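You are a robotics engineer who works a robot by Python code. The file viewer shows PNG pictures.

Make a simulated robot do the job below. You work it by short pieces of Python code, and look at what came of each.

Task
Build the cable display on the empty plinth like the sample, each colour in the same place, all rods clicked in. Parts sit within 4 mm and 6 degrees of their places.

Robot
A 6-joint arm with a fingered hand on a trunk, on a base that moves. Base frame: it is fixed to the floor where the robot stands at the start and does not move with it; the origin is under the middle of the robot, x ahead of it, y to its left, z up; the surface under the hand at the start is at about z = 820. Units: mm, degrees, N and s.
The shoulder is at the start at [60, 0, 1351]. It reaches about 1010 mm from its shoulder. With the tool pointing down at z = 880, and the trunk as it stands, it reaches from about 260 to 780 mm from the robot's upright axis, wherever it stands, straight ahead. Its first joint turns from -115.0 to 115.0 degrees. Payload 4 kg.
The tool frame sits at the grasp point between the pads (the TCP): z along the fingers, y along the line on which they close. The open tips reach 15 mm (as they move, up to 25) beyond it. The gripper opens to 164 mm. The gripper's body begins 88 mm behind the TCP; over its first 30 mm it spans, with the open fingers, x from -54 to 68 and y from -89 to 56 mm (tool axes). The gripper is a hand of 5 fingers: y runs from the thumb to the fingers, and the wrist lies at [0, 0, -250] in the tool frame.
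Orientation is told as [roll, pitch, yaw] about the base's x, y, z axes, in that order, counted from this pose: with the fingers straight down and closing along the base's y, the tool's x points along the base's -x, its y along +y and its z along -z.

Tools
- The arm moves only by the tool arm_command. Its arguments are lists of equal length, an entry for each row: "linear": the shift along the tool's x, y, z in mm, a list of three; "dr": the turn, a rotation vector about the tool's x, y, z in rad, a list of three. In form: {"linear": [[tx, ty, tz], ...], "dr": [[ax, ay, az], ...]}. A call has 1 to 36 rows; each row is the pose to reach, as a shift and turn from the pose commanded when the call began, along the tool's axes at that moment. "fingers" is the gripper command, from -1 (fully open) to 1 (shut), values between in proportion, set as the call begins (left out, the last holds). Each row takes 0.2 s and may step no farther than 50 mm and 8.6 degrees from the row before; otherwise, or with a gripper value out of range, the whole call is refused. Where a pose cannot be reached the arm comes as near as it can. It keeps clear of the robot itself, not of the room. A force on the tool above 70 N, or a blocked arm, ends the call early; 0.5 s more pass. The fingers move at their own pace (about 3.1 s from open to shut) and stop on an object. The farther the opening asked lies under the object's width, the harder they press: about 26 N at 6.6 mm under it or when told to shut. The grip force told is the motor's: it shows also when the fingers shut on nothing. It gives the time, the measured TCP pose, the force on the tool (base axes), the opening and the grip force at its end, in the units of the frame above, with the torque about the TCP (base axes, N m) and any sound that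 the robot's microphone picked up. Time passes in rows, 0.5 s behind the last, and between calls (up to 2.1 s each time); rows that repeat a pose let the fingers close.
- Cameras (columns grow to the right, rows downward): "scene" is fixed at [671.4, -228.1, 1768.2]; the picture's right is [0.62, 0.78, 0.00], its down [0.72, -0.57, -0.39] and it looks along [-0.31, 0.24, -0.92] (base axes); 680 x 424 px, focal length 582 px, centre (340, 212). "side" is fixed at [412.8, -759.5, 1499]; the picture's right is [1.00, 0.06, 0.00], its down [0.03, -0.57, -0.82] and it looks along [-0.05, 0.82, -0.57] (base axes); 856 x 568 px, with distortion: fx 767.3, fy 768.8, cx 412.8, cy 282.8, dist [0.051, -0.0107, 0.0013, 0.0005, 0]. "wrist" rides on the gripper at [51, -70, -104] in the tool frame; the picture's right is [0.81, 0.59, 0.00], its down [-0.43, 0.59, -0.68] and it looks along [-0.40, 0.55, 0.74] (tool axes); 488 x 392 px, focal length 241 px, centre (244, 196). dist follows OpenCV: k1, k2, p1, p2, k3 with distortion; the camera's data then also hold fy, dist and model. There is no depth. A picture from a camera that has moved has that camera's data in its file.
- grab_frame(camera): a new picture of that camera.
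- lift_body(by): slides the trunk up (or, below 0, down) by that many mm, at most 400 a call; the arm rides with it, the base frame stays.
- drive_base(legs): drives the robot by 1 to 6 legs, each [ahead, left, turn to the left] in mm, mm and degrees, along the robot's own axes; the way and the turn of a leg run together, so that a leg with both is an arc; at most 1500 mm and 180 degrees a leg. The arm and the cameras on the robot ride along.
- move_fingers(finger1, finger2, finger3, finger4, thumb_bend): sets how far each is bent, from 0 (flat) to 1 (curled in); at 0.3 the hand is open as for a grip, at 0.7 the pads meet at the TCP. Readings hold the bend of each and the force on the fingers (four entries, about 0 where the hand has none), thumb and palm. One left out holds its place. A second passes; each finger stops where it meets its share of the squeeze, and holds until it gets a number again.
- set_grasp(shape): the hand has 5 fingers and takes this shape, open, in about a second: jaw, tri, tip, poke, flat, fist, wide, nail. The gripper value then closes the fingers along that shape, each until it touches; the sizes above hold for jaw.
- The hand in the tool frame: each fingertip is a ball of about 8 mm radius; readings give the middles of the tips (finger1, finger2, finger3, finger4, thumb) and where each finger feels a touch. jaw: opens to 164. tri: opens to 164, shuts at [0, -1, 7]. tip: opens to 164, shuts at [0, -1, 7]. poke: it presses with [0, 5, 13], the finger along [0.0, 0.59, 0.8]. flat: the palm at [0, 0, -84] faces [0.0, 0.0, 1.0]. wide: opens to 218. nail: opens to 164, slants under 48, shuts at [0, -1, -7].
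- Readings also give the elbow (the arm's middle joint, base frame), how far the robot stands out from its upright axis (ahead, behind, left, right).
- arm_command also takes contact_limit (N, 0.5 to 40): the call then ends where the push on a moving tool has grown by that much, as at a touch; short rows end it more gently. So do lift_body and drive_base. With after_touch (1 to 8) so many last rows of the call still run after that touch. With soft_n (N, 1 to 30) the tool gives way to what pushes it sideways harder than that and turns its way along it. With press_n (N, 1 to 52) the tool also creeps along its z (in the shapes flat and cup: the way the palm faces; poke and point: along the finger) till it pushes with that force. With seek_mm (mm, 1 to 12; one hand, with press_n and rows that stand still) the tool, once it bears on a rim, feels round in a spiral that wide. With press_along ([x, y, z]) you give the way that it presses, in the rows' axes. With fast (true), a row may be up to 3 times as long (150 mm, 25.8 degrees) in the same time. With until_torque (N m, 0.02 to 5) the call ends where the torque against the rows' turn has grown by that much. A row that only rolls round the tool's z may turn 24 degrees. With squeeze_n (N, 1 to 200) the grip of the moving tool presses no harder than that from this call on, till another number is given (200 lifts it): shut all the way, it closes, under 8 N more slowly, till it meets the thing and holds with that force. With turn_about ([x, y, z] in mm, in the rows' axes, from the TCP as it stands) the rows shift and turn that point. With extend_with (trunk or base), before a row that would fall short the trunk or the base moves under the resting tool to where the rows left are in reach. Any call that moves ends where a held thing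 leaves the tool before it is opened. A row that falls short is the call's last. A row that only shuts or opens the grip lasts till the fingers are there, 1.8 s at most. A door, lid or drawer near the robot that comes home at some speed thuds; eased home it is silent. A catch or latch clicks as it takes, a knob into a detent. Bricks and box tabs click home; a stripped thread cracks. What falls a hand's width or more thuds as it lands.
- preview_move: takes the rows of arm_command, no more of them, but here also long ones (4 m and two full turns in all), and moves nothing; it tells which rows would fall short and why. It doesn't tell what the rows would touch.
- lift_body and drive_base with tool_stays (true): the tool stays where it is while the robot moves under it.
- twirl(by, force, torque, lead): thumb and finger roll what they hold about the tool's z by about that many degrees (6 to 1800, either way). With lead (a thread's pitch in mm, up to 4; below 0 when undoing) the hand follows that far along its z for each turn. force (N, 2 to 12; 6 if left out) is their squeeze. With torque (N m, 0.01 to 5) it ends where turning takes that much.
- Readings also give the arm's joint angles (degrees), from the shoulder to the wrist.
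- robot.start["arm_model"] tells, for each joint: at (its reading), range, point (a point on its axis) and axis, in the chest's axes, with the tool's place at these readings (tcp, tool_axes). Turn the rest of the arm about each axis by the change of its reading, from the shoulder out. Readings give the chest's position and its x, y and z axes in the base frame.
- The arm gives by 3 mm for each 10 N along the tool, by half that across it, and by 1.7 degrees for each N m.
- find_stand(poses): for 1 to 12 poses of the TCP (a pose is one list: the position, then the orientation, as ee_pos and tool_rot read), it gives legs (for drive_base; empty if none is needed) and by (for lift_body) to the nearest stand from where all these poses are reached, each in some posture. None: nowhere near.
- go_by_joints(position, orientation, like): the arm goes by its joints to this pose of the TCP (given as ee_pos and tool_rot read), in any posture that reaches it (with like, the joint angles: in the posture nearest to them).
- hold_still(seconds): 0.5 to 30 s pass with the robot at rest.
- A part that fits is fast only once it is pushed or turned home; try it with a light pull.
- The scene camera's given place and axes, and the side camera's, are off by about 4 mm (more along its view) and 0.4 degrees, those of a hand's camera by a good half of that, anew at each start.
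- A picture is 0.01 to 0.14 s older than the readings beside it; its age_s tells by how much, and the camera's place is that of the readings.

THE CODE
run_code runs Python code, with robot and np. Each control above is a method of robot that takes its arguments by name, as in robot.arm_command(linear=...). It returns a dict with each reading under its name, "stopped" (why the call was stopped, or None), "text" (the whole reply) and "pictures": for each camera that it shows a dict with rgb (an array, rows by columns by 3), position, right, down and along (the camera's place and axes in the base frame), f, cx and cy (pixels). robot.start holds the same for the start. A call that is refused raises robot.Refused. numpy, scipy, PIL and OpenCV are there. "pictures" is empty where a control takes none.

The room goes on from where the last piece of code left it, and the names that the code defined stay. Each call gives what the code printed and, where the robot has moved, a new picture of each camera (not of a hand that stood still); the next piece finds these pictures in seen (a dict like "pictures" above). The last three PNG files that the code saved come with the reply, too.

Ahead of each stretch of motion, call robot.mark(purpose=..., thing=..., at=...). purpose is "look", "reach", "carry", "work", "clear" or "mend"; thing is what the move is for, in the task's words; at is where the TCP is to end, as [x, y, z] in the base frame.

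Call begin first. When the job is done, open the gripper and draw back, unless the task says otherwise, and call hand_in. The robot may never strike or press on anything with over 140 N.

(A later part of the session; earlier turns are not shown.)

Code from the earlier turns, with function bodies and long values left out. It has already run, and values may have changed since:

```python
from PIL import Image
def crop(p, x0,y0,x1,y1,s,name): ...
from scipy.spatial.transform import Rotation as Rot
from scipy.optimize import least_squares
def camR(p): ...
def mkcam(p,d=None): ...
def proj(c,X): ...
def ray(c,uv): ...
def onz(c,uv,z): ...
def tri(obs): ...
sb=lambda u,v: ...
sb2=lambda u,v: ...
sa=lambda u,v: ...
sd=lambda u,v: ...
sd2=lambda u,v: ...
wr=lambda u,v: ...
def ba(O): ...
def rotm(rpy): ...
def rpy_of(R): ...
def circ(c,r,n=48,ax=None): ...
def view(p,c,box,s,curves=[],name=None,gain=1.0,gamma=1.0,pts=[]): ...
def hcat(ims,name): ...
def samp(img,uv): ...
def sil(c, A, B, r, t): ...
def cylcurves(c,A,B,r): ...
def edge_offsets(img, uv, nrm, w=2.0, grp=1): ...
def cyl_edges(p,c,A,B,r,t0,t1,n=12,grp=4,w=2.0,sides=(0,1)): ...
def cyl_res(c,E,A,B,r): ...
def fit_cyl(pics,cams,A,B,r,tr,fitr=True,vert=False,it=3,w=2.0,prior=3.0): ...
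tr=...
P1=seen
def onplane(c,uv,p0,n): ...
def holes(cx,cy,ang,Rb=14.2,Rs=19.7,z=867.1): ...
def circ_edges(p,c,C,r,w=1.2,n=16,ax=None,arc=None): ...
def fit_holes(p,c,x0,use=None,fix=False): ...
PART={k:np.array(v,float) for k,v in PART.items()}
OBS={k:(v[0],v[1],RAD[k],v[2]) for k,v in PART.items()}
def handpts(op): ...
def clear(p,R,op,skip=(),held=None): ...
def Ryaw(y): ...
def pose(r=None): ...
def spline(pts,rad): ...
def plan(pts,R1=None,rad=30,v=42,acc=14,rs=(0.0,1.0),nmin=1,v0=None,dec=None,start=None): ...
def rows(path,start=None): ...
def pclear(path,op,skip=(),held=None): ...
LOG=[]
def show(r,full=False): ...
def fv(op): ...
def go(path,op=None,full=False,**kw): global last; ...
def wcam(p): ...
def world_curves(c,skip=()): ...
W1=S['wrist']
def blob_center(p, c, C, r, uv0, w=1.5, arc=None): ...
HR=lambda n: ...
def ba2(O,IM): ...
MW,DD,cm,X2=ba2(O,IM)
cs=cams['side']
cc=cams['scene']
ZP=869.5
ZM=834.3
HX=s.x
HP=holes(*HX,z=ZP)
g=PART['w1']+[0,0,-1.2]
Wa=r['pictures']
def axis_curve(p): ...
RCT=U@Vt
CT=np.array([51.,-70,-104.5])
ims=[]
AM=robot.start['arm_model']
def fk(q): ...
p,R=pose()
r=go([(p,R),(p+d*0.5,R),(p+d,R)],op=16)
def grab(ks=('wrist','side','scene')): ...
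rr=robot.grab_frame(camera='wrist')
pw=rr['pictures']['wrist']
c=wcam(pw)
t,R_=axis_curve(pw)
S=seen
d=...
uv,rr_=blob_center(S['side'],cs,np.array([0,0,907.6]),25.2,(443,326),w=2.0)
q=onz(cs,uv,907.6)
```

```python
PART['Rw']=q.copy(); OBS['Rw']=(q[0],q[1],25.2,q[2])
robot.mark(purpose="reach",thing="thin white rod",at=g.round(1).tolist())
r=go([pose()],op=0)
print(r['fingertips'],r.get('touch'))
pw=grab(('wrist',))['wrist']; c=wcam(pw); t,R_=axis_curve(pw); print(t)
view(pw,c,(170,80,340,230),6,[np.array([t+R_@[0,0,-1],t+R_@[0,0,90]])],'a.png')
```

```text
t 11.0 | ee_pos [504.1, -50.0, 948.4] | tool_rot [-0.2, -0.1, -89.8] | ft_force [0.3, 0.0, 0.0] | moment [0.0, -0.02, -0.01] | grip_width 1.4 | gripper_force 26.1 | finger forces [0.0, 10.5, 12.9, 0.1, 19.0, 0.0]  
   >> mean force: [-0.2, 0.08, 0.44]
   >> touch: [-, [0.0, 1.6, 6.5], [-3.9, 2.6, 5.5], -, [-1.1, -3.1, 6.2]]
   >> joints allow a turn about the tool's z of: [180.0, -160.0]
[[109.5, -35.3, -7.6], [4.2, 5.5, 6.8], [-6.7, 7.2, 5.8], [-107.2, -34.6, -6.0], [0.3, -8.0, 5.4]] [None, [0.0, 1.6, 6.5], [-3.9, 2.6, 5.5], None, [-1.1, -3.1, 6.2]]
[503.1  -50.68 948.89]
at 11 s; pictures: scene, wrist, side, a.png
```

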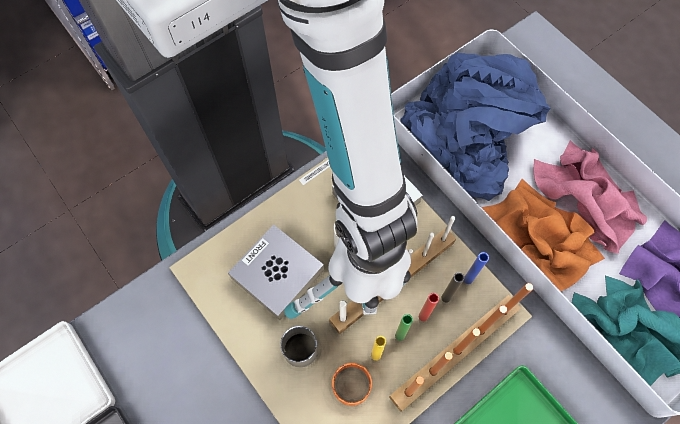

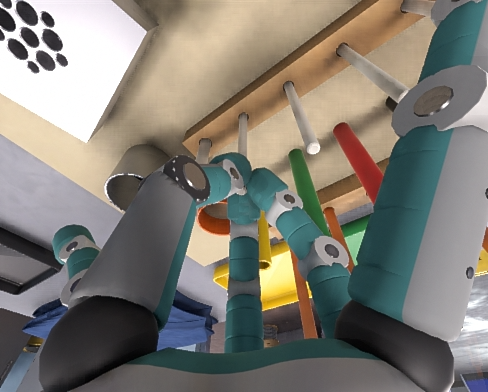

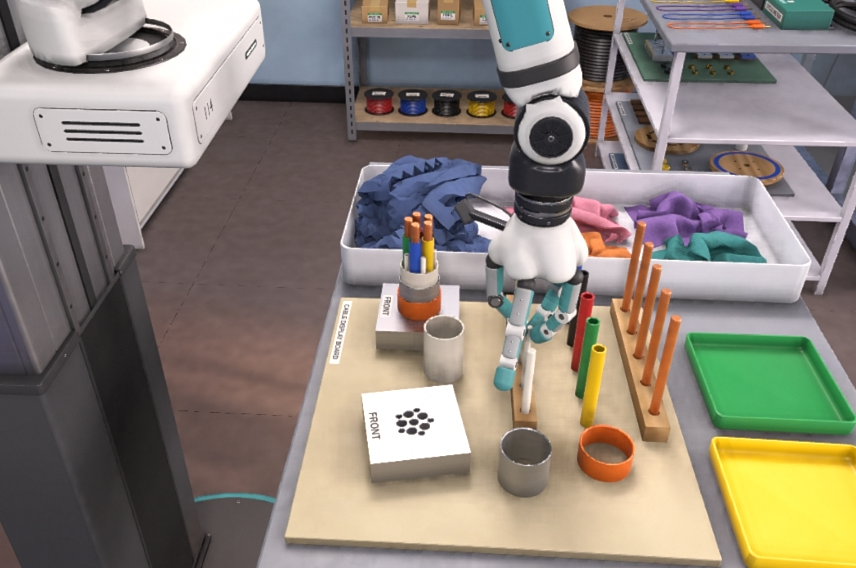

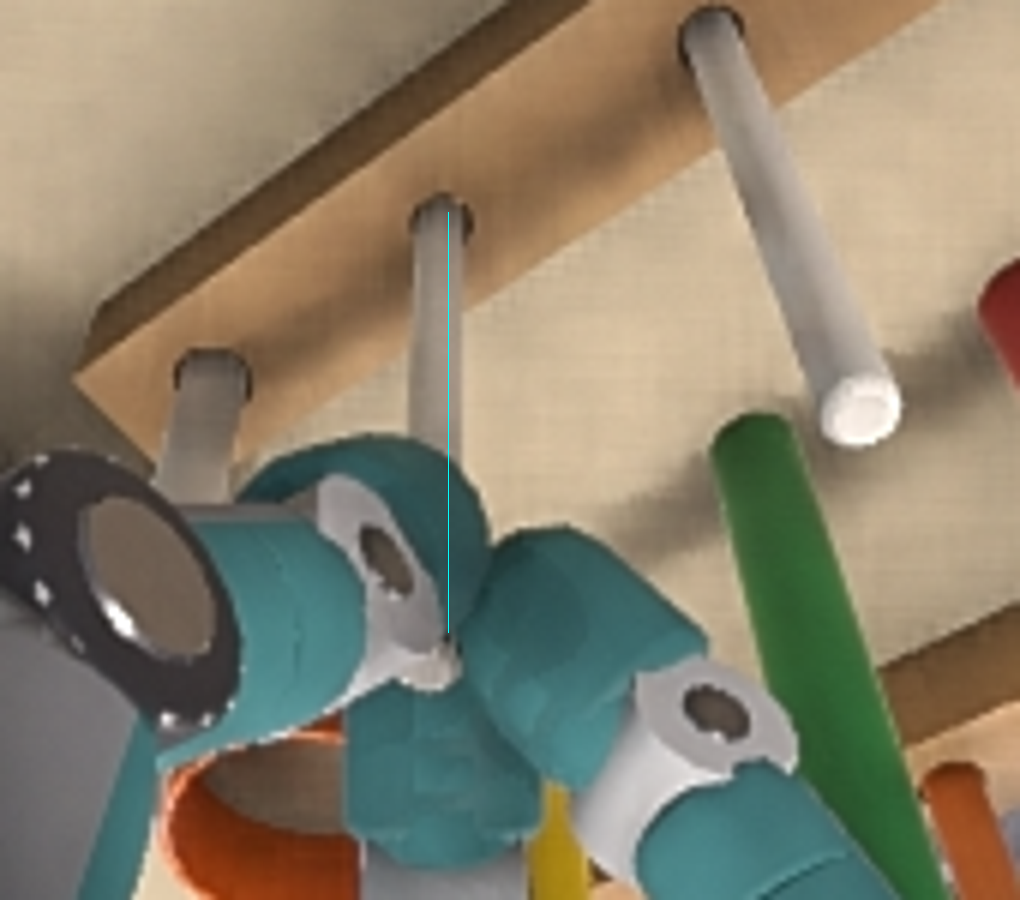

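```python
tpa=np.array([503.4,-50.5,948.8])
for nm,uv,off in [('pip',(370+712/6,270+187/6),10),('dip',(370+815/6,270+303/6),9)]:
    qq=onplane(cs,uv,tpa+[0,-off,0],np.array([0,1.,0]))-tpa; print(nm,-qq[0],-qq[2])
er=np.array([np.cos(np.radians(-36)),np.sin(np.radians(-36)),0]); en=np.array([er[1],-er[0],0])
qq=onplane(cs,(370+1085/6,270+385/6),tpa+9*en,en)-tpa; print('f3 dip',qq@er,-qq[2])
```

```text
pip 47.96921820467247 -43.55359867653988
dip 27.108555093923428 -16.465755762630238
f3 dip 33.94579049030586 -13.388396526369547
at 11 s; pictures: none, as the robot has not moved
```

```python
def handpts(op):
    rho=8+op/2; f=op/164; zt=7+30*f*(1-f)*min(1,f*4)
    act=[(48,-97),(45+30*f,-43-9*f),(25+61*f,-14-6*f+zt-7),(rho+0.5,zt)]
    idle=[(48,-97),(84,-57),(102,-28),(115,-7)]
    out=[]
    for ang,ch in [(-90,act),(54,act),(126,act),(-18,idle),(198,idle)]:
        e=np.array([np.cos(np.radians(ang)),np.sin(np.radians(ang))])
        for (r0,z0),(r1,z1) in zip(ch[:-1],ch[1:]):
            for t in np.linspace(0,1,8): out.append([*(e*(r0+t*(r1-r0))),z0+t*(z1-z0),9 if ch is act else 11])
    out+= [[51,-70,-110,22],[0,0,-140,56]]+[[40*np.cos(a),40*np.sin(a),-100,16] for a in np.linspace(0,6.28,10)]+[[0,0,-100,16],[20,0,-100,16],[-20,0,-100,16],[0,20,-100,16],[0,-20,-100,16]]
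    return np.array(out)
import itertools
OB0=dict(OBS)
def ins_clear(h,present,psi,top=963,rr=3.0,op=12,dz=-2):
    global OBS
    keep=OBS; OBS={k:(HP[k][0],HP[k][1],rr,top) for k in present}
    v=min(clear(np.array([HP[h][0],HP[h][1],top+dz]),Ryaw(psi),o)[0] for o in (2,op)); OBS=keep
    return v
hs=['h1','h2','h3','h4','h5']; PS=list(range(-130,-44,5)); memo={}
def best(h,pres):
    key=(h,frozenset(pres))
    if key not in memo:
        v=[(min(ins_clear(h,pres,ps),8)-0.02*abs(ps+92),ps) for ps in PS]; memo[key]=max(v)
    return memo[key]
res=[]
for o in itertools.permutations(hs):
    b=[best(o[i],o[:i]) for i in range(5)]
    res.append((min(x[0] for x in b)+0.1*sum(x[0] for x in b),o,b))
res.sort(reverse=True)
for x in res[:6]: print(x[1],[(round(a,1),p) for a,p in x[2]])
print([(ps,ins_clear('h0',hs,ps)) for ps in PS])
```

```text
('h1', 'h5', 'h2', 'h4', 'h3') [(8.0, -90), (8.0, -90), (7.3, -125), (4.1, -45), (3.7, -80)]
('h1', 'h2', 'h5', 'h4', 'h3') [(8.0, -90), (7.3, -125), (8.0, -90), (4.1, -45), (3.7, -80)]
('h5', 'h1', 'h2', 'h4', 'h3') [(8.0, -90), (7.6, -70), (7.3, -125), (4.1, -45), (3.7, -80)]
('h1', 'h5', 'h4', 'h2', 'h3') [(8.0, -90), (8.0, -90), (4.9, -45), (4.9, -110), (3.7, -80)]
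('h5', 'h1', 'h4', 'h2', 'h3') [(8.0, -90), (7.6, -70), (4.9, -45), (4.9, -110), (3.7, -80)]
('h5', 'h4', 'h1', 'h2', 'h3') [(8.0, -90), (4.9, -45), (7.5, -65), (4.9, -110), (3.7, -80)]
[(-130, -6.9), (-125, -8.5), (-120, -10.1), (-115, -11.4), (-110, -10.4), (-105, -8.8), (-100, -7.1), (-95, -5.5), (-90, -3.9), (-85, -2.4), (-80, -1.0), (-75, -1.6), (-70, -3.1), (-65, -4.6), (-60, -6.2), (-55, -7.8), (-50, -9.5), (-45, -11.0)]
at 11 s; pictures: none, as the robot has not moved
```

```python
OBS.pop('w1')
p,R=pose()
tgt=np.array([HP['h1'][0],HP['h1'][1],990.0])
path=plan([p+[0,0,62],tgt+[14,7,18],tgt],Ryaw(-90),rad=[28,20],v=34,acc=10,dec=6)
print(len(path),pclear(path[3:],2,skip=('plinth',),held=None))
robot.mark(purpose="carry",thing="thin white rod",at=[*HP['h1'][:2].round(1),960])
r=go(path)
def report(r):
    print('fk',fk(r['joint angles'])[0]+[0,0,1350.6],r['joint angles'],r.get('touch'))
report(r)
G=grab(); t,R_=axis_curve(G['wrist']); print('cam tcp',t,rpy_of(R_))
def three(G,ctr,cws=None,curves=None,half=(30,22,16),name='a.png',H=560):
    ims=[]
    for k,c,h in (('wrist',cws or wcam(G['wrist']),half[0]),('side',cs,half[1]),('scene',cc,half[2])):
        u,v=np.round(proj(c,ctr))
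        ims.append(view(G[k],c,(u-h*0.75,v-h,u+h*0.75,v+h),H/(2*h),curves(c) if curves else []))
    hcat(ims,name)
three(G,HP['h1']+[0,0,8],half=(40,32,24))
```

```text
11 (26.3, 'w0')
t 13.7 | ee_pos [357.3, -121.5, 989.9] | tool_rot [0.0, 0.1, -90.4] | ft_force [0.0, -0.1, -0.3] | moment [0.0, 0.02, 0.01] | grip_width 3.0 | gripper_force 18.1 | finger forces [0.0, 7.0, 12.1, 0.0, 16.3, 0.0]  
   >> touch: [-, [-1.3, 1.7, 6.6], [-4.4, 3.1, 5.8], -, [-2.5, -2.6, 6.1]]
   >> joints allow a turn about the tool's z of: [200.0, -150.0]
fk [ 354.21 -120.6   990.86] [22.4, 31.0, 0.0, 139.7, 0.8, 9.3, -22.7] [None, [-1.3, 1.7, 6.6], [-4.4, 3.1, 5.8], None, [-2.5, -2.6, 6.1]]
cam tcp [ 355.33 -120.63  989.83] [  0.04   0.03 -90.39]
at 14 s; pictures: scene, wrist, side, a.png
```

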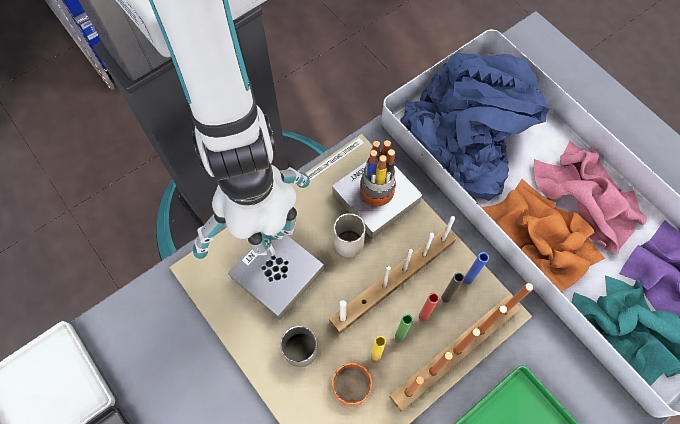

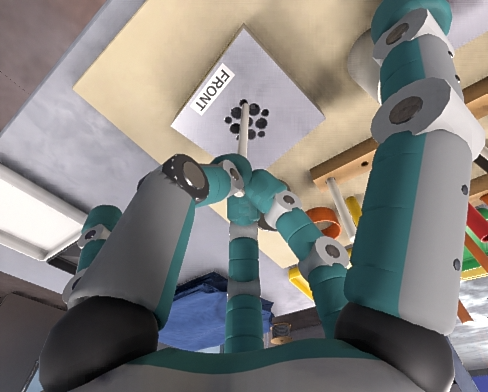

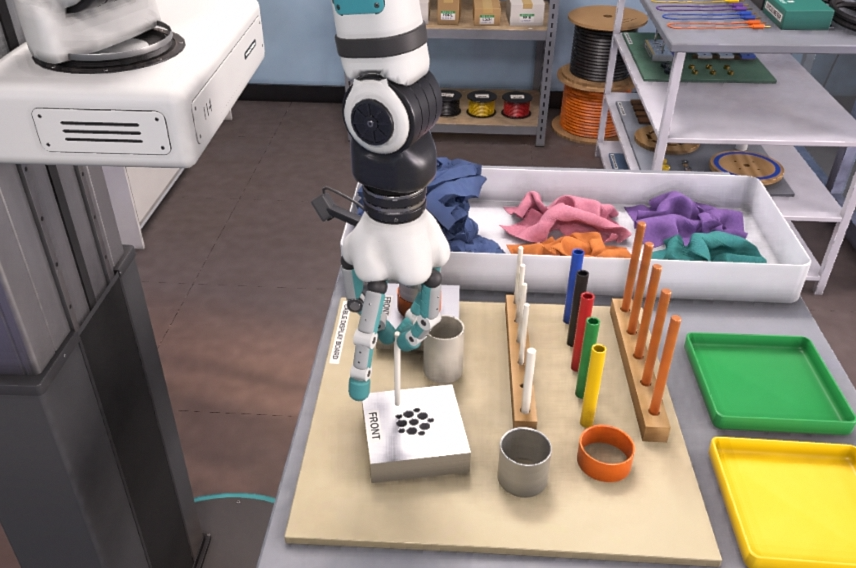

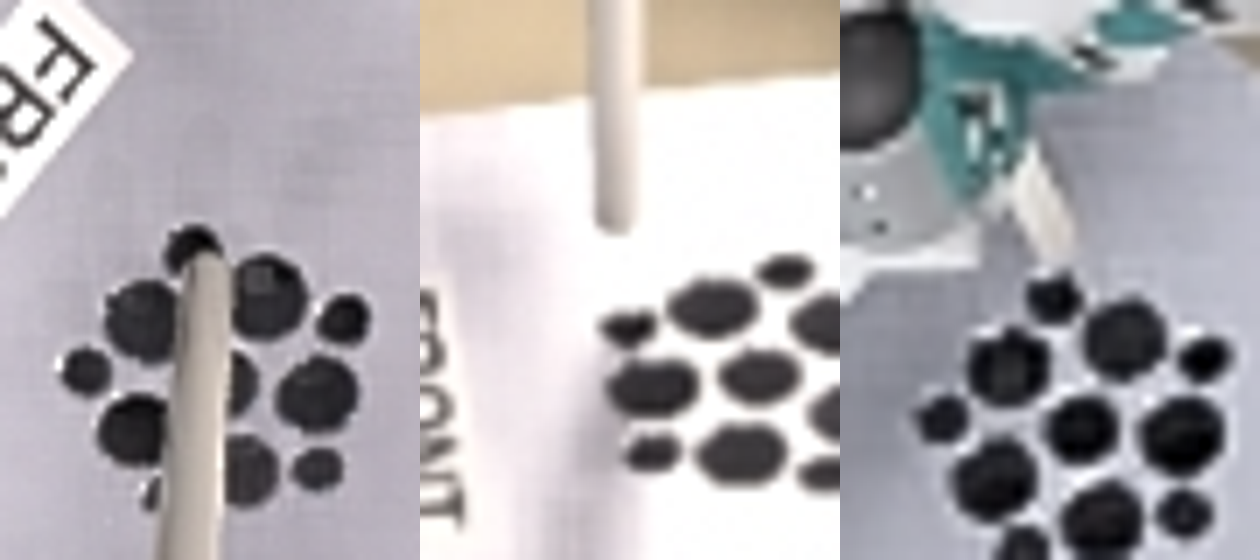

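```python
PLS=109.4
def plcorners():
    a=np.radians(HX[2]); Rz=np.array([[np.cos(a),-np.sin(a)],[np.sin(a),np.cos(a)]])
    return [np.r_[HX[:2]+Rz@(np.array(s)*PLS/2),ZP] for s in [(-1,1),(1,1),(1,-1),(-1,-1)]]
def occluded(c,Xs,occ):
    # occ: list of (A,B,r) capsules; true where the sight line passes through one
    out=np.zeros(len(Xs),bool)
    for A,B,r in occ:
        L=np.linalg.norm(np.array(B)-A); n=max(1,int(L/max(1.5,r*0.5)))
        Pp=np.array(A)+np.outer(np.linspace(0,1,n+1),np.array(B)-A)
        d=Xs-c['C']; D=np.linalg.norm(d,axis=1); d=d/D[:,None]
        v=Pp-c['C']; s=v@d.T
        dist2=np.sum(v*v,1)[:,None]-s*s
        out|=np.any((dist2<r*r)&(s<D[None,:]-0.5*r)&(s>5),0)
    return out
def hand_occ(p,R,op,m=3):
    return [(p+R@h[:3],p+R@h[:3],h[3]+m) for h in handpts(op) if h[2]>-105]
def model_edges(skip_holes=()):
    Xs=[];Ts=[];Ws=[]
    cn=plcorners()
    for a,b in zip(cn,cn[1:]+cn[:1]):
        for t in np.linspace(0.05,0.95,24): Xs.append(a+t*(b-a)); Ts.append((b-a)/PLS); Ws.append(0.6)
    for n in HP:
        if n in skip_holes: continue
        for t in np.linspace(0,2*np.pi,16,endpoint=False):
            Xs.append(HP[n]+HR(n)*np.array([np.cos(t),np.sin(t),0])); Ts.append([-np.sin(t),np.cos(t),0]); Ws.append(1.0)
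    return np.array(Xs),np.array(Ts),np.array(Ws)
def refine_cam(p,c0,occ=(),skip_holes=(),sig=(1,1,1,.12,.12,.12),verbose=True,ws=(2.5,1.5,0.9,0.9)):
    Xs,Ts,Ws=model_edges(skip_holes); img=p['rgb'].astype(float)
    ok=~occluded(c0,Xs,occ); uv=proj(c0,Xs); ok&=(uv[:,0]>4)&(uv[:,1]>4)&(uv[:,0]<img.shape[1]-4)&(uv[:,1]<img.shape[0]-4)
    Xs,Ts,Ws=Xs[ok],Ts[ok],Ws[ok]
    def mk(d):
        c=dict(c0); c['C']=c0['C']+d[:3]; c['R']=Rot.from_rotvec(np.radians(d[3:])).as_matrix()@c0['R']; return c
    d=np.zeros(6)
    for w in ws:
        c=mk(d); uv=proj(c,Xs); tg=proj(c,Xs+0.05*Ts)-uv; tg/=np.linalg.norm(tg,axis=1)[:,None]; nr=np.c_[tg[:,1],-tg[:,0]]
        o,wt,_,_=edge_offsets(img,uv,nr,w); m=uv+o[:,None]*nr; W_=Ws*np.minimum(1,wt/60)*(wt>12)
        s=least_squares(lambda d:np.r_[np.sum((proj(mk(d),Xs)-m)*nr,1)*W_/(0.25*max(1,w)),d/np.array(sig)],d,loss='cauchy'); d=s.x
    e=np.abs(np.sum((proj(mk(d),Xs)-m)*nr,1))[W_>0]
    if verbose: print('cam fix',d,'n',len(e),'med',np.median(e).round(2))
    return mk(d)
def end_edges(p,c,B,ax,r,w=2.0,n=9,span=55):
    # silhouette arc of the lower end face (the side far from / near to the camera that bounds the rod in the picture)
    ax=ax/np.linalg.norm(ax); v=c['C']-B; v=v-ax*(v@ax); v/=np.linalg.norm(v); u=np.cross(ax,v)
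    t=np.radians(np.linspace(-span,span,n)); e=np.outer(np.cos(t),v)+np.outer(np.sin(t),u); tg=-np.outer(np.sin(t),v)+np.outer(np.cos(t),u)
    uv=proj(c,B+r*e); d=proj(c,B+r*e+0.05*tg)-uv; d/=np.linalg.norm(d,axis=1)[:,None]; nr=np.c_[d[:,1],-d[:,0]]
    o,wt,_,_=edge_offsets(p['rgb'].astype(float),uv,nr,w); ok=wt>10
    return e[ok],(uv+o[:,None]*nr)[ok],nr[ok],wt[ok]
def fit_rod(G,C,A,B,r,occ=(),ends=('side','wrist','scene'),views=('wrist','side','scene'),ws=(2.5,1.8,1.2,1.2),pA=1.5,pB=5,pz=5,t1=0.985,verbose=True,t0=0.08):
    # A: point on the axis at the grip (z fixed), B: centre of the lower end
    A=np.array(A,float);B=np.array(B,float);A0=A.copy();B0=B.copy();r0=r; rk={k:r for k in views}
    for w in ws:
        E={};F={}
        for k in views:
            e=cyl_edges(G[k],C[k],A,B,rk[k],t0,t1,n=24,grp=3,w=w if k=='wrist' else min(w,1.8))
            if e:
                S_=sil(C[k],A,B,rk[k],np.array([x[1] for x in e])); Xs=S_[np.array([x[0] for x in e]),np.arange(len(e))]
                oc=occluded(C[k],Xs,occ); e=[x for x,o in zip(e,oc) if not o]
            E[k]=e
            if k in ends: F[k]=end_edges(G[k],C[k],B,B-A,rk[k],w=w)
        def un(x): return A0+[x[0],x[1],0],B0+x[2:5],{k:r0+x[5+i] for i,k in enumerate(views)}
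        def res(x):
            a,b,rk=un(x); o=[cyl_res(C[k],E[k],a,b,rk[k])/(0.15*max(1,w)) for k in views]
            o+=[np.sum((proj(C[k],b+rk[k]*F[k][0])-F[k][1])*F[k][2],1)*np.minimum(1,F[k][3]/40)/(0.3*max(1,w)) for k in F]
            return np.r_[np.concatenate(o),x[:2]/pA,x[2:4]/pB,x[4]/pz,x[5:]/0.12]
        s=least_squares(res,np.r_[(A-A0)[:2],B-B0,[rk[k]-r0 for k in views]],loss='cauchy'); A,B,rk=un(s.x)
    if verbose: print('rod A',A,'B',B,'r',{k:round(float(v),2) for k,v in rk.items()},{k:(len(E[k]),round(float(np.median(np.abs(cyl_res(C[k],E[k],A,B,rk[k])))),2)) for k in views if E[k]})
    return A,B,E,F
def rod_view(G,C,A,B,r,E=None,F=None,name='a.png',hole=None,half=(34,26,20),ctr=None):
    ims=[]
    for k,h in zip(('wrist','side','scene'),half):
        c=C[k]; u,v=np.round(proj(c,B+[0,0,2] if ctr is None else ctr))
        pts=[e[2] for e in (E or {}).get(k,[])]+([q for q in F[k][1]] if F and k in F else [])
        cu=cylcurves(c,A,B,r)+([(circ(HP[hole],HR(hole)),(255,255,0))] if hole else [])
        ims.append(view(G[k],c,(u-h*0.75,v-h,u+h*0.75,v+h),500/(2*h),cu,pts=pts))
    hcat(ims,name)
tp,Rt=pose()
A=t+R_@[-3.3,0,7]; B=np.array([356,-120,886.])
occ=hand_occ(t,R_,2)
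C={'side':cs,'scene':cc}
C['wrist']=refine_cam(G['wrist'],wcam(G['wrist']),occ+[(A,B,5)])
refine_cam(G['side'],cs,occ+[(A,B,5)],sig=(1,1,1,.001,.001,.001)); refine_cam(G['scene'],cc,occ+[(A,B,5)],sig=(1,1,1,.001,.001,.001))
A,B,E,F=fit_rod(G,C,A,B,3.0,occ)
rod_view(G,C,A,B,3,E,F,hole='h1')
print(B-HP['h1'],np.degrees(np.arctan2((A-B)[:2],(A-B)[2])))
```

```text
cam fix [ 1.28  0.97  0.31  0.   -0.02 -0.09] n 186 med 0.14
cam fix [-0.07  2.18 -2.25 -0.    0.   -0.  ] n 265 med 0.14
cam fix [-0.01  0.01 -0.19  0.    0.   -0.  ] n 243 med 0.1
rod A [ 358.32 -124.06  982.83] B [ 355.95 -117.91  885.99] r {'wrist': 3.38, 'side': 3.0, 'scene': 3.09} {'wrist': (32, 0.18), 'side': (43, 0.23), 'scene': (19, 0.05)}
[-1.79  3.36 16.49] [ 1.4  -3.63]
at 14 s; pictures: a.png
```

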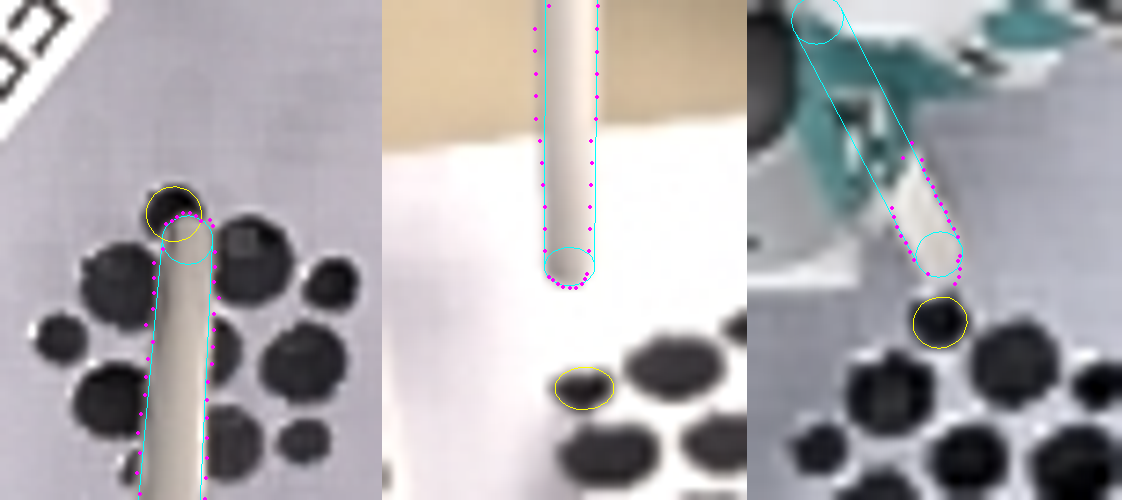

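```python
def cyl_res2(c,E,A,B,r):
    if not E: return np.zeros(0)
    t=np.array([e[1] for e in E]); S_=sil(c,A,B,r,t); k=np.array([e[0] for e in E]); uv=proj(c,S_[k,np.arange(len(E))])
    d=np.array([(uv[i]-e[2])@e[3] for i,e in enumerate(E)]); w=np.array([min(1,e[4]/25) for e in E])
    o=[]; idx={}
    for i,e in enumerate(E): idx.setdefault(round(e[1],5),[]).append(i)
    for v in idx.values():
        if len(v)==2:
            ww=min(w[v[0]],w[v[1]]); o+=[(d[v[0]]-d[v[1]])/2*ww*1.2,(d[v[0]]+d[v[1]])/2*ww*0.3]
        else: o.append(d[v[0]]*w[v[0]]*0.4)
    return np.array(o)
cyl_res=cyl_res2
A,B,E,F=fit_rod(G,C,t+R_@[-3.3,0,7]+[1.3,1,0.3],[356,-119,886.],3.0,occ)
print(B-HP['h1'],np.degrees(np.arctan2((A-B)[:2],(A-B)[2])))
rod_view(G,C,A,B,3,E,F,hole='h1',half=(16,12,9))
u,v=proj(cs,(A+B)/2); im1=view(G['side'],cs,(u-20,v-45,u+20,v+45),9,cylcurves(cs,A,B,3),pts=[e[2] for e in E['side']])
im2=view(G['wrist'],C['wrist'],(224,95,264,195),8,cylcurves(C['wrist'],A,B,3),pts=[e[2] for e in E['wrist']])
hcat([im1,im2],'b.png')
```

```text
rod A [ 357.65 -123.36  983.13] B [ 355.66 -117.91  886.04] r {'wrist': 3.13, 'side': 3.07, 'scene': 3.04} {'wrist': (33, 0.1), 'side': (42, 0.12), 'scene': (19, 0.03)}
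[-2.07  3.36 16.54] [ 1.17 -3.21]
at 14 s; pictures: a.png, b.png
```

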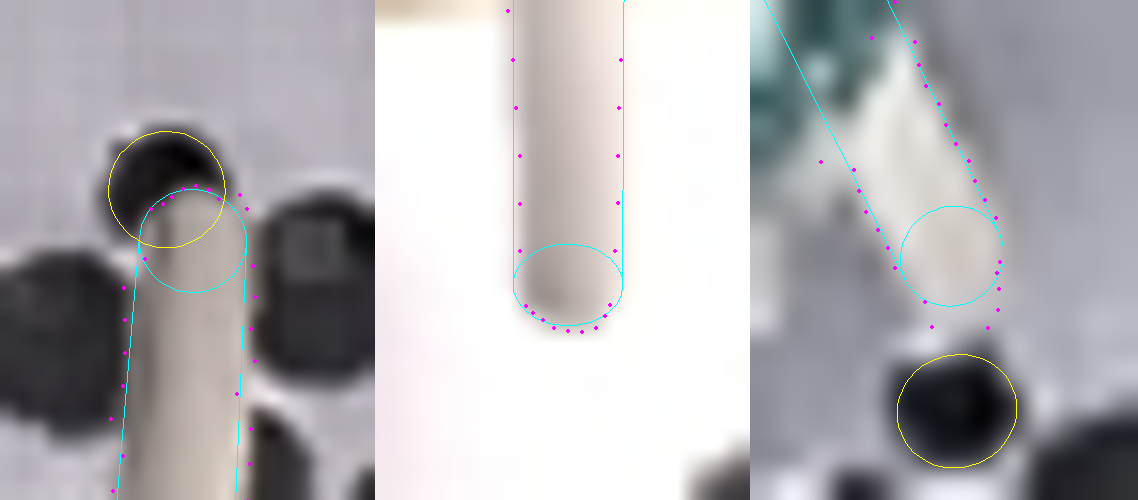

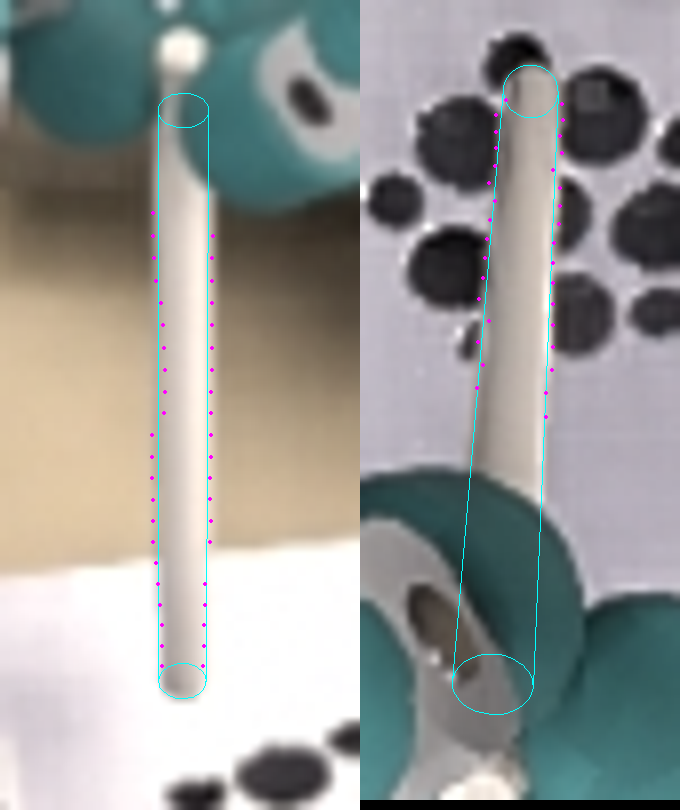

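```python
def tcp_of(c):
    # true tool pose from a refined wrist camera
    Rc=Rot.from_rotvec(np.radians(MW[3:])).as_matrix().T@c['R']; Cc=c['C']-Rc.T@MW[:3]
    Rt_=Rc.T@RCT; return Cc-Rt_@CT,Rt_
def upright(A,B):
    a=(A-B)/np.linalg.norm(A-B); ax=np.cross(a,[0,0,1.]); return Rot.from_rotvec(ax/max(np.linalg.norm(ax),1e-9)*np.arccos(a[2]))
def tip_path(tr,B,tips,Qs):
    # tr: true TCP; tips: wanted places of the point B; Qs: world turns
    p,R=pose()
    return [(p+(np.array(tq)+Q.apply(tr-B)-tr),Q.as_matrix()@R) for tq,Q in zip(tips,Qs)]
def rem(A,B):
    global INH
    tr,Rr=tcp_of(C['wrist']); INH=(Rr.T@(A-tr),Rr.T@(B-tr)); print('in hand',INH[0],INH[1],'tcp',tr,rpy_of(Rr)); return tr
def measure(hole,r,occ_extra=(),skip=(),op=2,half=(20,16,12),**kw):
    global G,C,A,B,E,F,tr
    G=grab(); c0=wcam(G['wrist']); t,R_=tcp_of(c0)
    occ=hand_occ(t,R_,op)+list(occ_extra); A=t+R_@INH[0]; B=t+R_@INH[1]
    C={'side':cs,'scene':cc,'wrist':refine_cam(G['wrist'],c0,occ+[(A,B,r+2.5)],skip_holes=skip)}
    t,R_=tcp_of(C['wrist']); A=t+R_@INH[0]; B=t+R_@INH[1]
    A,B,E,F=fit_rod(G,C,A,B,r,occ,**kw); tr=rem(A,B)
    if hole: print('tip-hole',B-HP[hole],'lean',np.degrees(np.arctan2((A-B)[:2],(A-B)[2])))
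    rod_view(G,C,A,B,r,E,F,hole=hole,half=half)
tr=rem(A,B)
Q=upright(A,B); T=HP['h1']+[0,0,3.5]
us=[0.2,0.55,0.85,1.0]
path=tip_path(tr,B,[B+(T-B)*u for u in us],[Rot.from_rotvec(Q.as_rotvec()*u) for u in us])
print(path[-1][0],rpy_of(path[-1][1]))
r=go(path); report(r)
measure('h1',3.0,pz=1)
```

```text
in hand [-3.74  1.01  7.02] [  1.54  -1.18 104.11] tcp [ 356.66 -119.62  990.15] [  0.09   0.08 -90.44]
[ 357.25 -119.03  976.79] [  1.19  -3.1  -90.43]
t 15.0 | ee_pos [357.6, -117.0, 975.8] | tool_rot [1.4, -2.8, -90.4] | ft_force [-0.5, 0.9, -0.4] | moment [-0.01, 0.01, -0.02] | grip_width 2.9 | gripper_force 17.6 | finger forces [0.0, 6.3, 12.7, 0.0, 15.8, 0.0]  
   >> touch: [-, [-1.1, 2.0, 5.8], [-5.0, 2.6, 6.5], -, [-3.2, -2.5, 6.2]]
   >> joints allow a turn about the tool's z of: [160.0, -190.0]
fk [ 355.08 -117.09  977.2 ] [20.0, 33.3, 0.0, 140.6, -29.3, 4.3, 9.6] [None, [-1.1, 2.0, 5.8], [-5.0, 2.6, 6.5], None, [-3.2, -2.5, 6.2]]
cam fix [ 1.63  1.6   0.29  0.06 -0.02 -0.08] n 172 med 0.16
rod A [ 358.66 -120.78  970.03] B [ 358.83 -118.98  872.11] r {'wrist': 3.29, 'side': 2.99, 'scene': 3.11} {'wrist': (33, 0.12), 'side': (40, 0.07), 'scene': (19, 0.09)}
in hand [-4.5   1.47  7.07] [  1.93  -0.86 104.77] tcp [ 357.05 -115.94  976.84] [  1.46  -2.71 -90.42]
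tip-hole [1.1  2.29 2.61] lean [-0.1  -1.05]
at 15 s; pictures: scene, wrist, side, a.png
```

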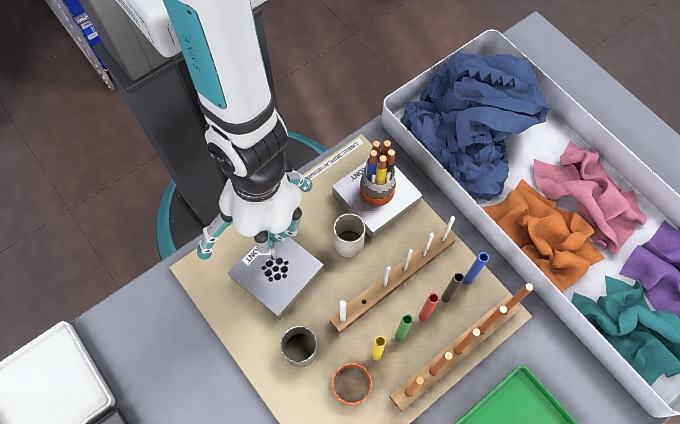

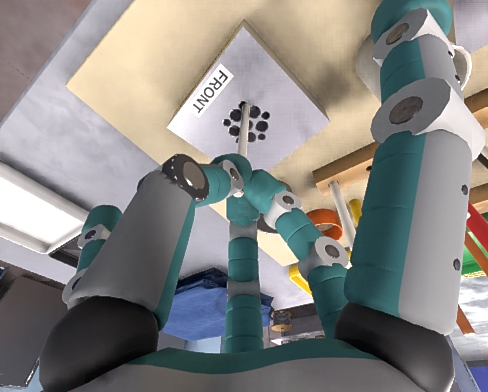

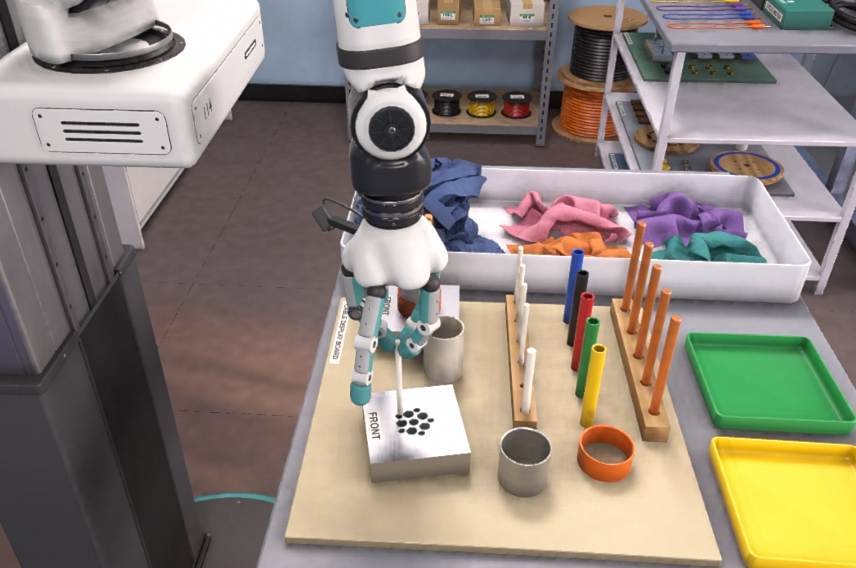

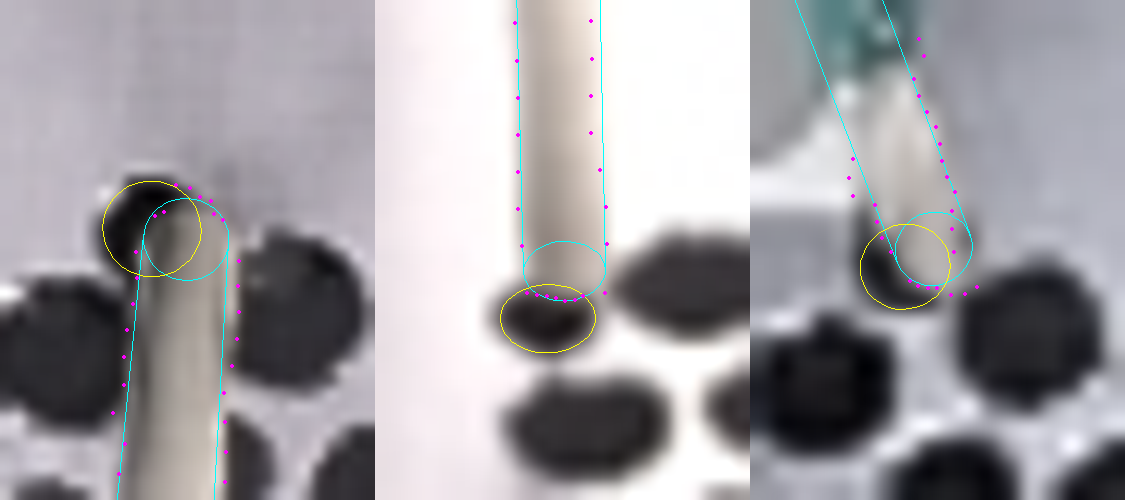

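```python
def shift(d,n=2,**kw):
    p,R=pose(); d=np.array(d,float)
    return go([(p+d*(i+1)/n,R) for i in range(n)],**kw)
r=shift([-1.1,-2.3,-1.0]); report(r)
measure('h1',3.0,pz=0.7)
```

```text
t 15.9 | ee_pos [354.8, -119.1, 975.6] | tool_rot [1.6, -2.8, -90.4] | ft_force [-0.6, 0.2, -0.1] | moment [0.0, 0.0, 0.02] | grip_width 3.1 | gripper_force 18.0 | finger forces [0.0, 6.3, 12.5, 0.0, 15.8, 0.0]  
   >> touch: [-, [-0.8, 0.0, 5.9], [-5.7, 3.3, 6.6], -, [-2.9, -3.0, 6.4]]
   >> joints allow a turn about the tool's z of: [160.0, -200.0]
fk [ 354.23 -119.68  976.15] [20.5, 33.5, 0.0, 140.6, -31.5, 4.0, 11.3] [None, [-0.8, 0.0, 5.9], [-5.7, 3.3, 6.6], None, [-2.9, -3.0, 6.4]]
cam fix [ 1.71  1.09 -1.    0.02  0.02 -0.08] n 182 med 0.17
rod A [ 356.52 -123.13  968.36] B [ 358.17 -120.33  868.02] r {'wrist': 3.1, 'side': 3.07, 'scene': 3.4} {'wrist': (29, 0.14), 'side': (40, 0.09), 'scene': (20, 0.07)}
in hand [-4.39  0.97  7.05] [  3.17   0.02 107.15] tcp [ 355.4  -118.41  975.17] [  1.48  -2.71 -90.4 ]
tip-hole [ 0.44  0.95 -1.48] lean [-0.94 -1.6 ]
at 16 s; pictures: scene, wrist, side, a.png
```

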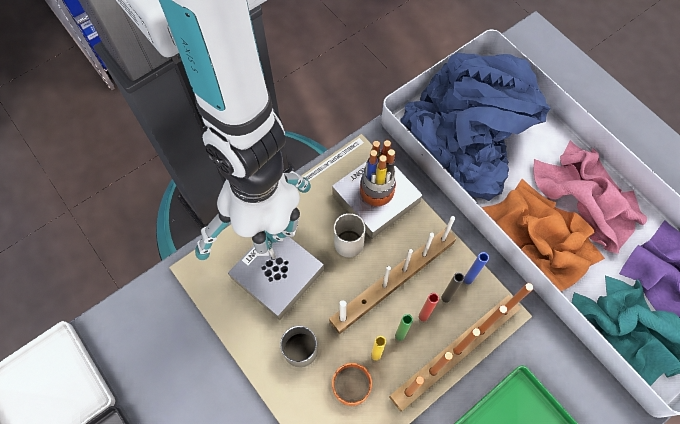

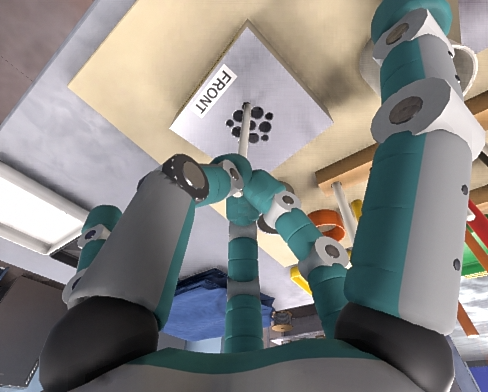

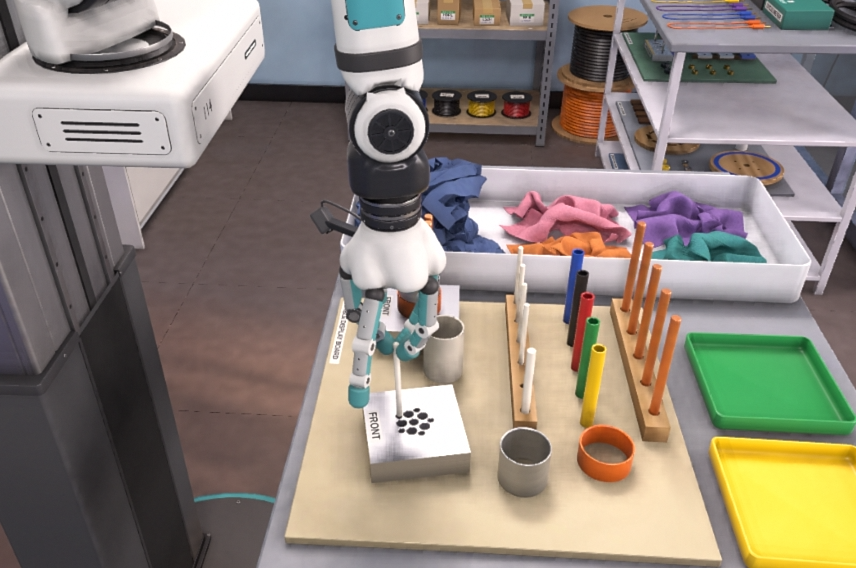

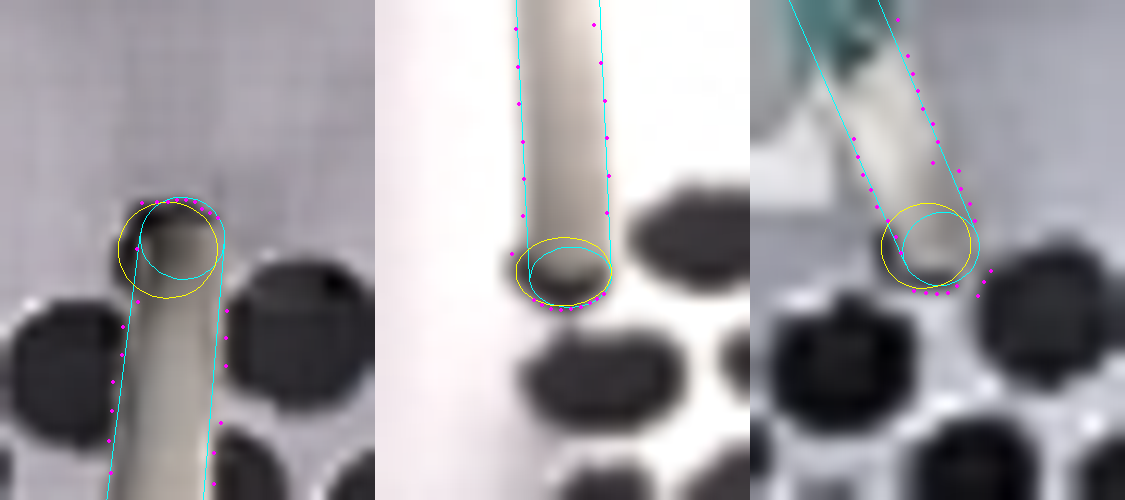

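```python
p,R=pose()
offs=[(-0.2,-0.6,-1),(-0.2,-0.6,-3),(0,-0.3,-5.5),(0.4,0.4,-8.5),(0.8,1.0,-12),(0.9,1.2,-16),(0.9,1.2,-20),(0.9,1.2,-24),(0.9,1.2,-28)]
r=go([(p+o,R) for o in offs],contact_limit=3); report(r)
G=grab(); three(G,HP['h1']+[0,0,8],half=(40,32,24))
```

```text
t 17.0 | ee_pos [354.9, -121.1, 974.8] | tool_rot [1.5, -2.9, -90.4] | ft_force [0.1, -0.6, -0.2] | moment [-0.03, 0.01, -0.01] | grip_width 3.0 | gripper_force 22.3 | finger forces [0.0, 6.6, 15.6, 0.0, 18.5, 0.1] | STOP stopped in row 3: the force on the tool changed by as much as was asked; the commanded pose now lies on the row's line, as far along as the tool got
   >> touch: [-, [-2.6, 1.4, 5.6], [-5.1, 3.0, 6.5], -, [-2.9, -3.6, 6.9]]
   >> joints allow a turn about the tool's z of: [160.0, -200.0]
   >> stopped in row 3: the force on the tool changed by as much as was asked; the commanded pose now lies on the row's line, as far along as the tool got
fk [ 352.86 -120.99  975.07] [20.8, 33.7, 0.0, 140.6, -32.6, 3.9, 12.1] [None, [-2.6, 1.4, 5.6], [-5.1, 3.0, 6.5], None, [-2.9, -3.6, 6.9]]
at 17 s; pictures: scene, wrist, side, a.png
```

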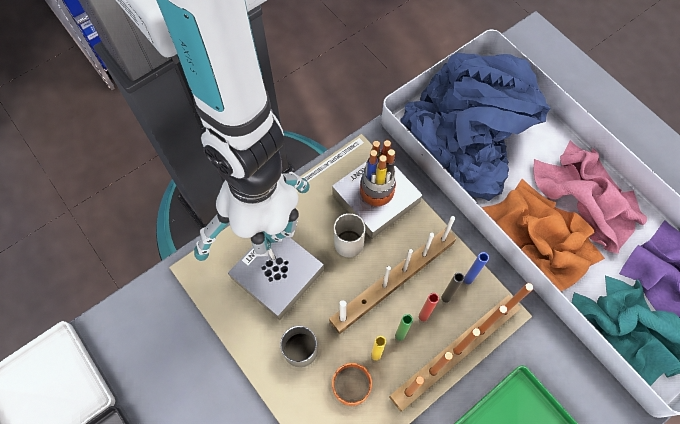

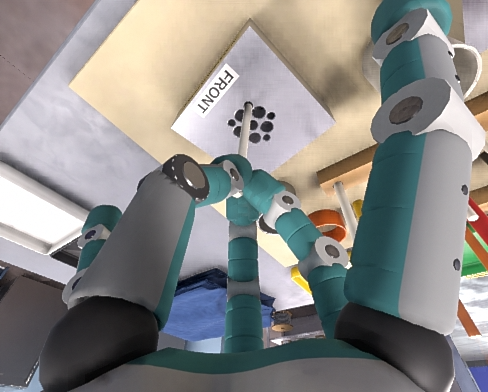

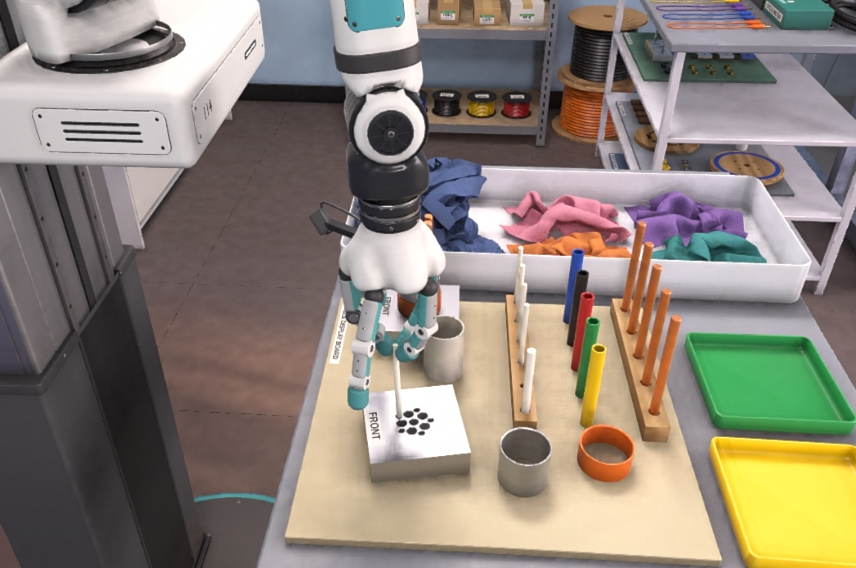

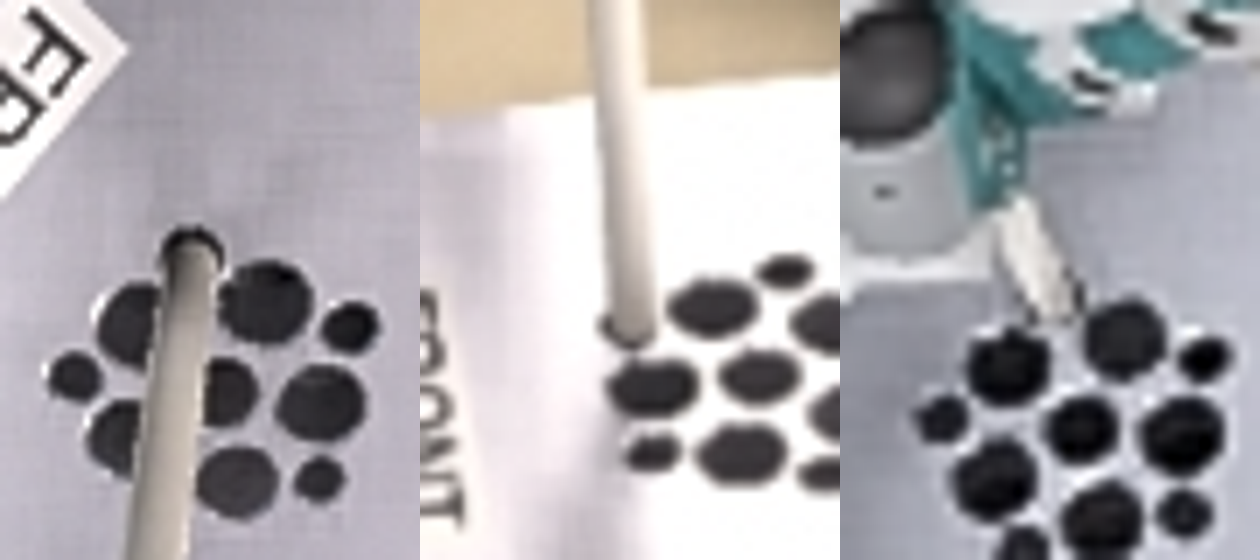

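```python
INH=(INH[0],np.array([INH[1][0],INH[1][1],104.3]))
measure('h1',3.0,pz=0.1,ends=())
hcat([view(G['wrist'],C['wrist'],(232,92,262,122),14),view(G['side'],cs,(387,402,411,426),17.5),view(G['scene'],cc,(264,248,282,266),23)],'b.png')
```

```text
cam fix [ 0.97  1.59 -1.   -0.05 -0.04 -0.05] n 189 med 0.15
rod A [ 356.48 -125.29  968.  ] B [ 357.78 -121.63  870.5 ] r {'wrist': 3.33, 'side': 3.04, 'scene': 2.97} {'wrist': (34, 0.11), 'side': (35, 0.11), 'scene': (20, 0.04)}
in hand [-4.96  1.37  7.09] [  3.47   0.21 104.29] tcp [ 354.97 -119.98  974.8 ] [  1.44  -2.8  -90.41]
tip-hole [ 0.05 -0.35  1.  ] lean [-0.76 -2.15]
at 17 s; pictures: a.png, b.png
```

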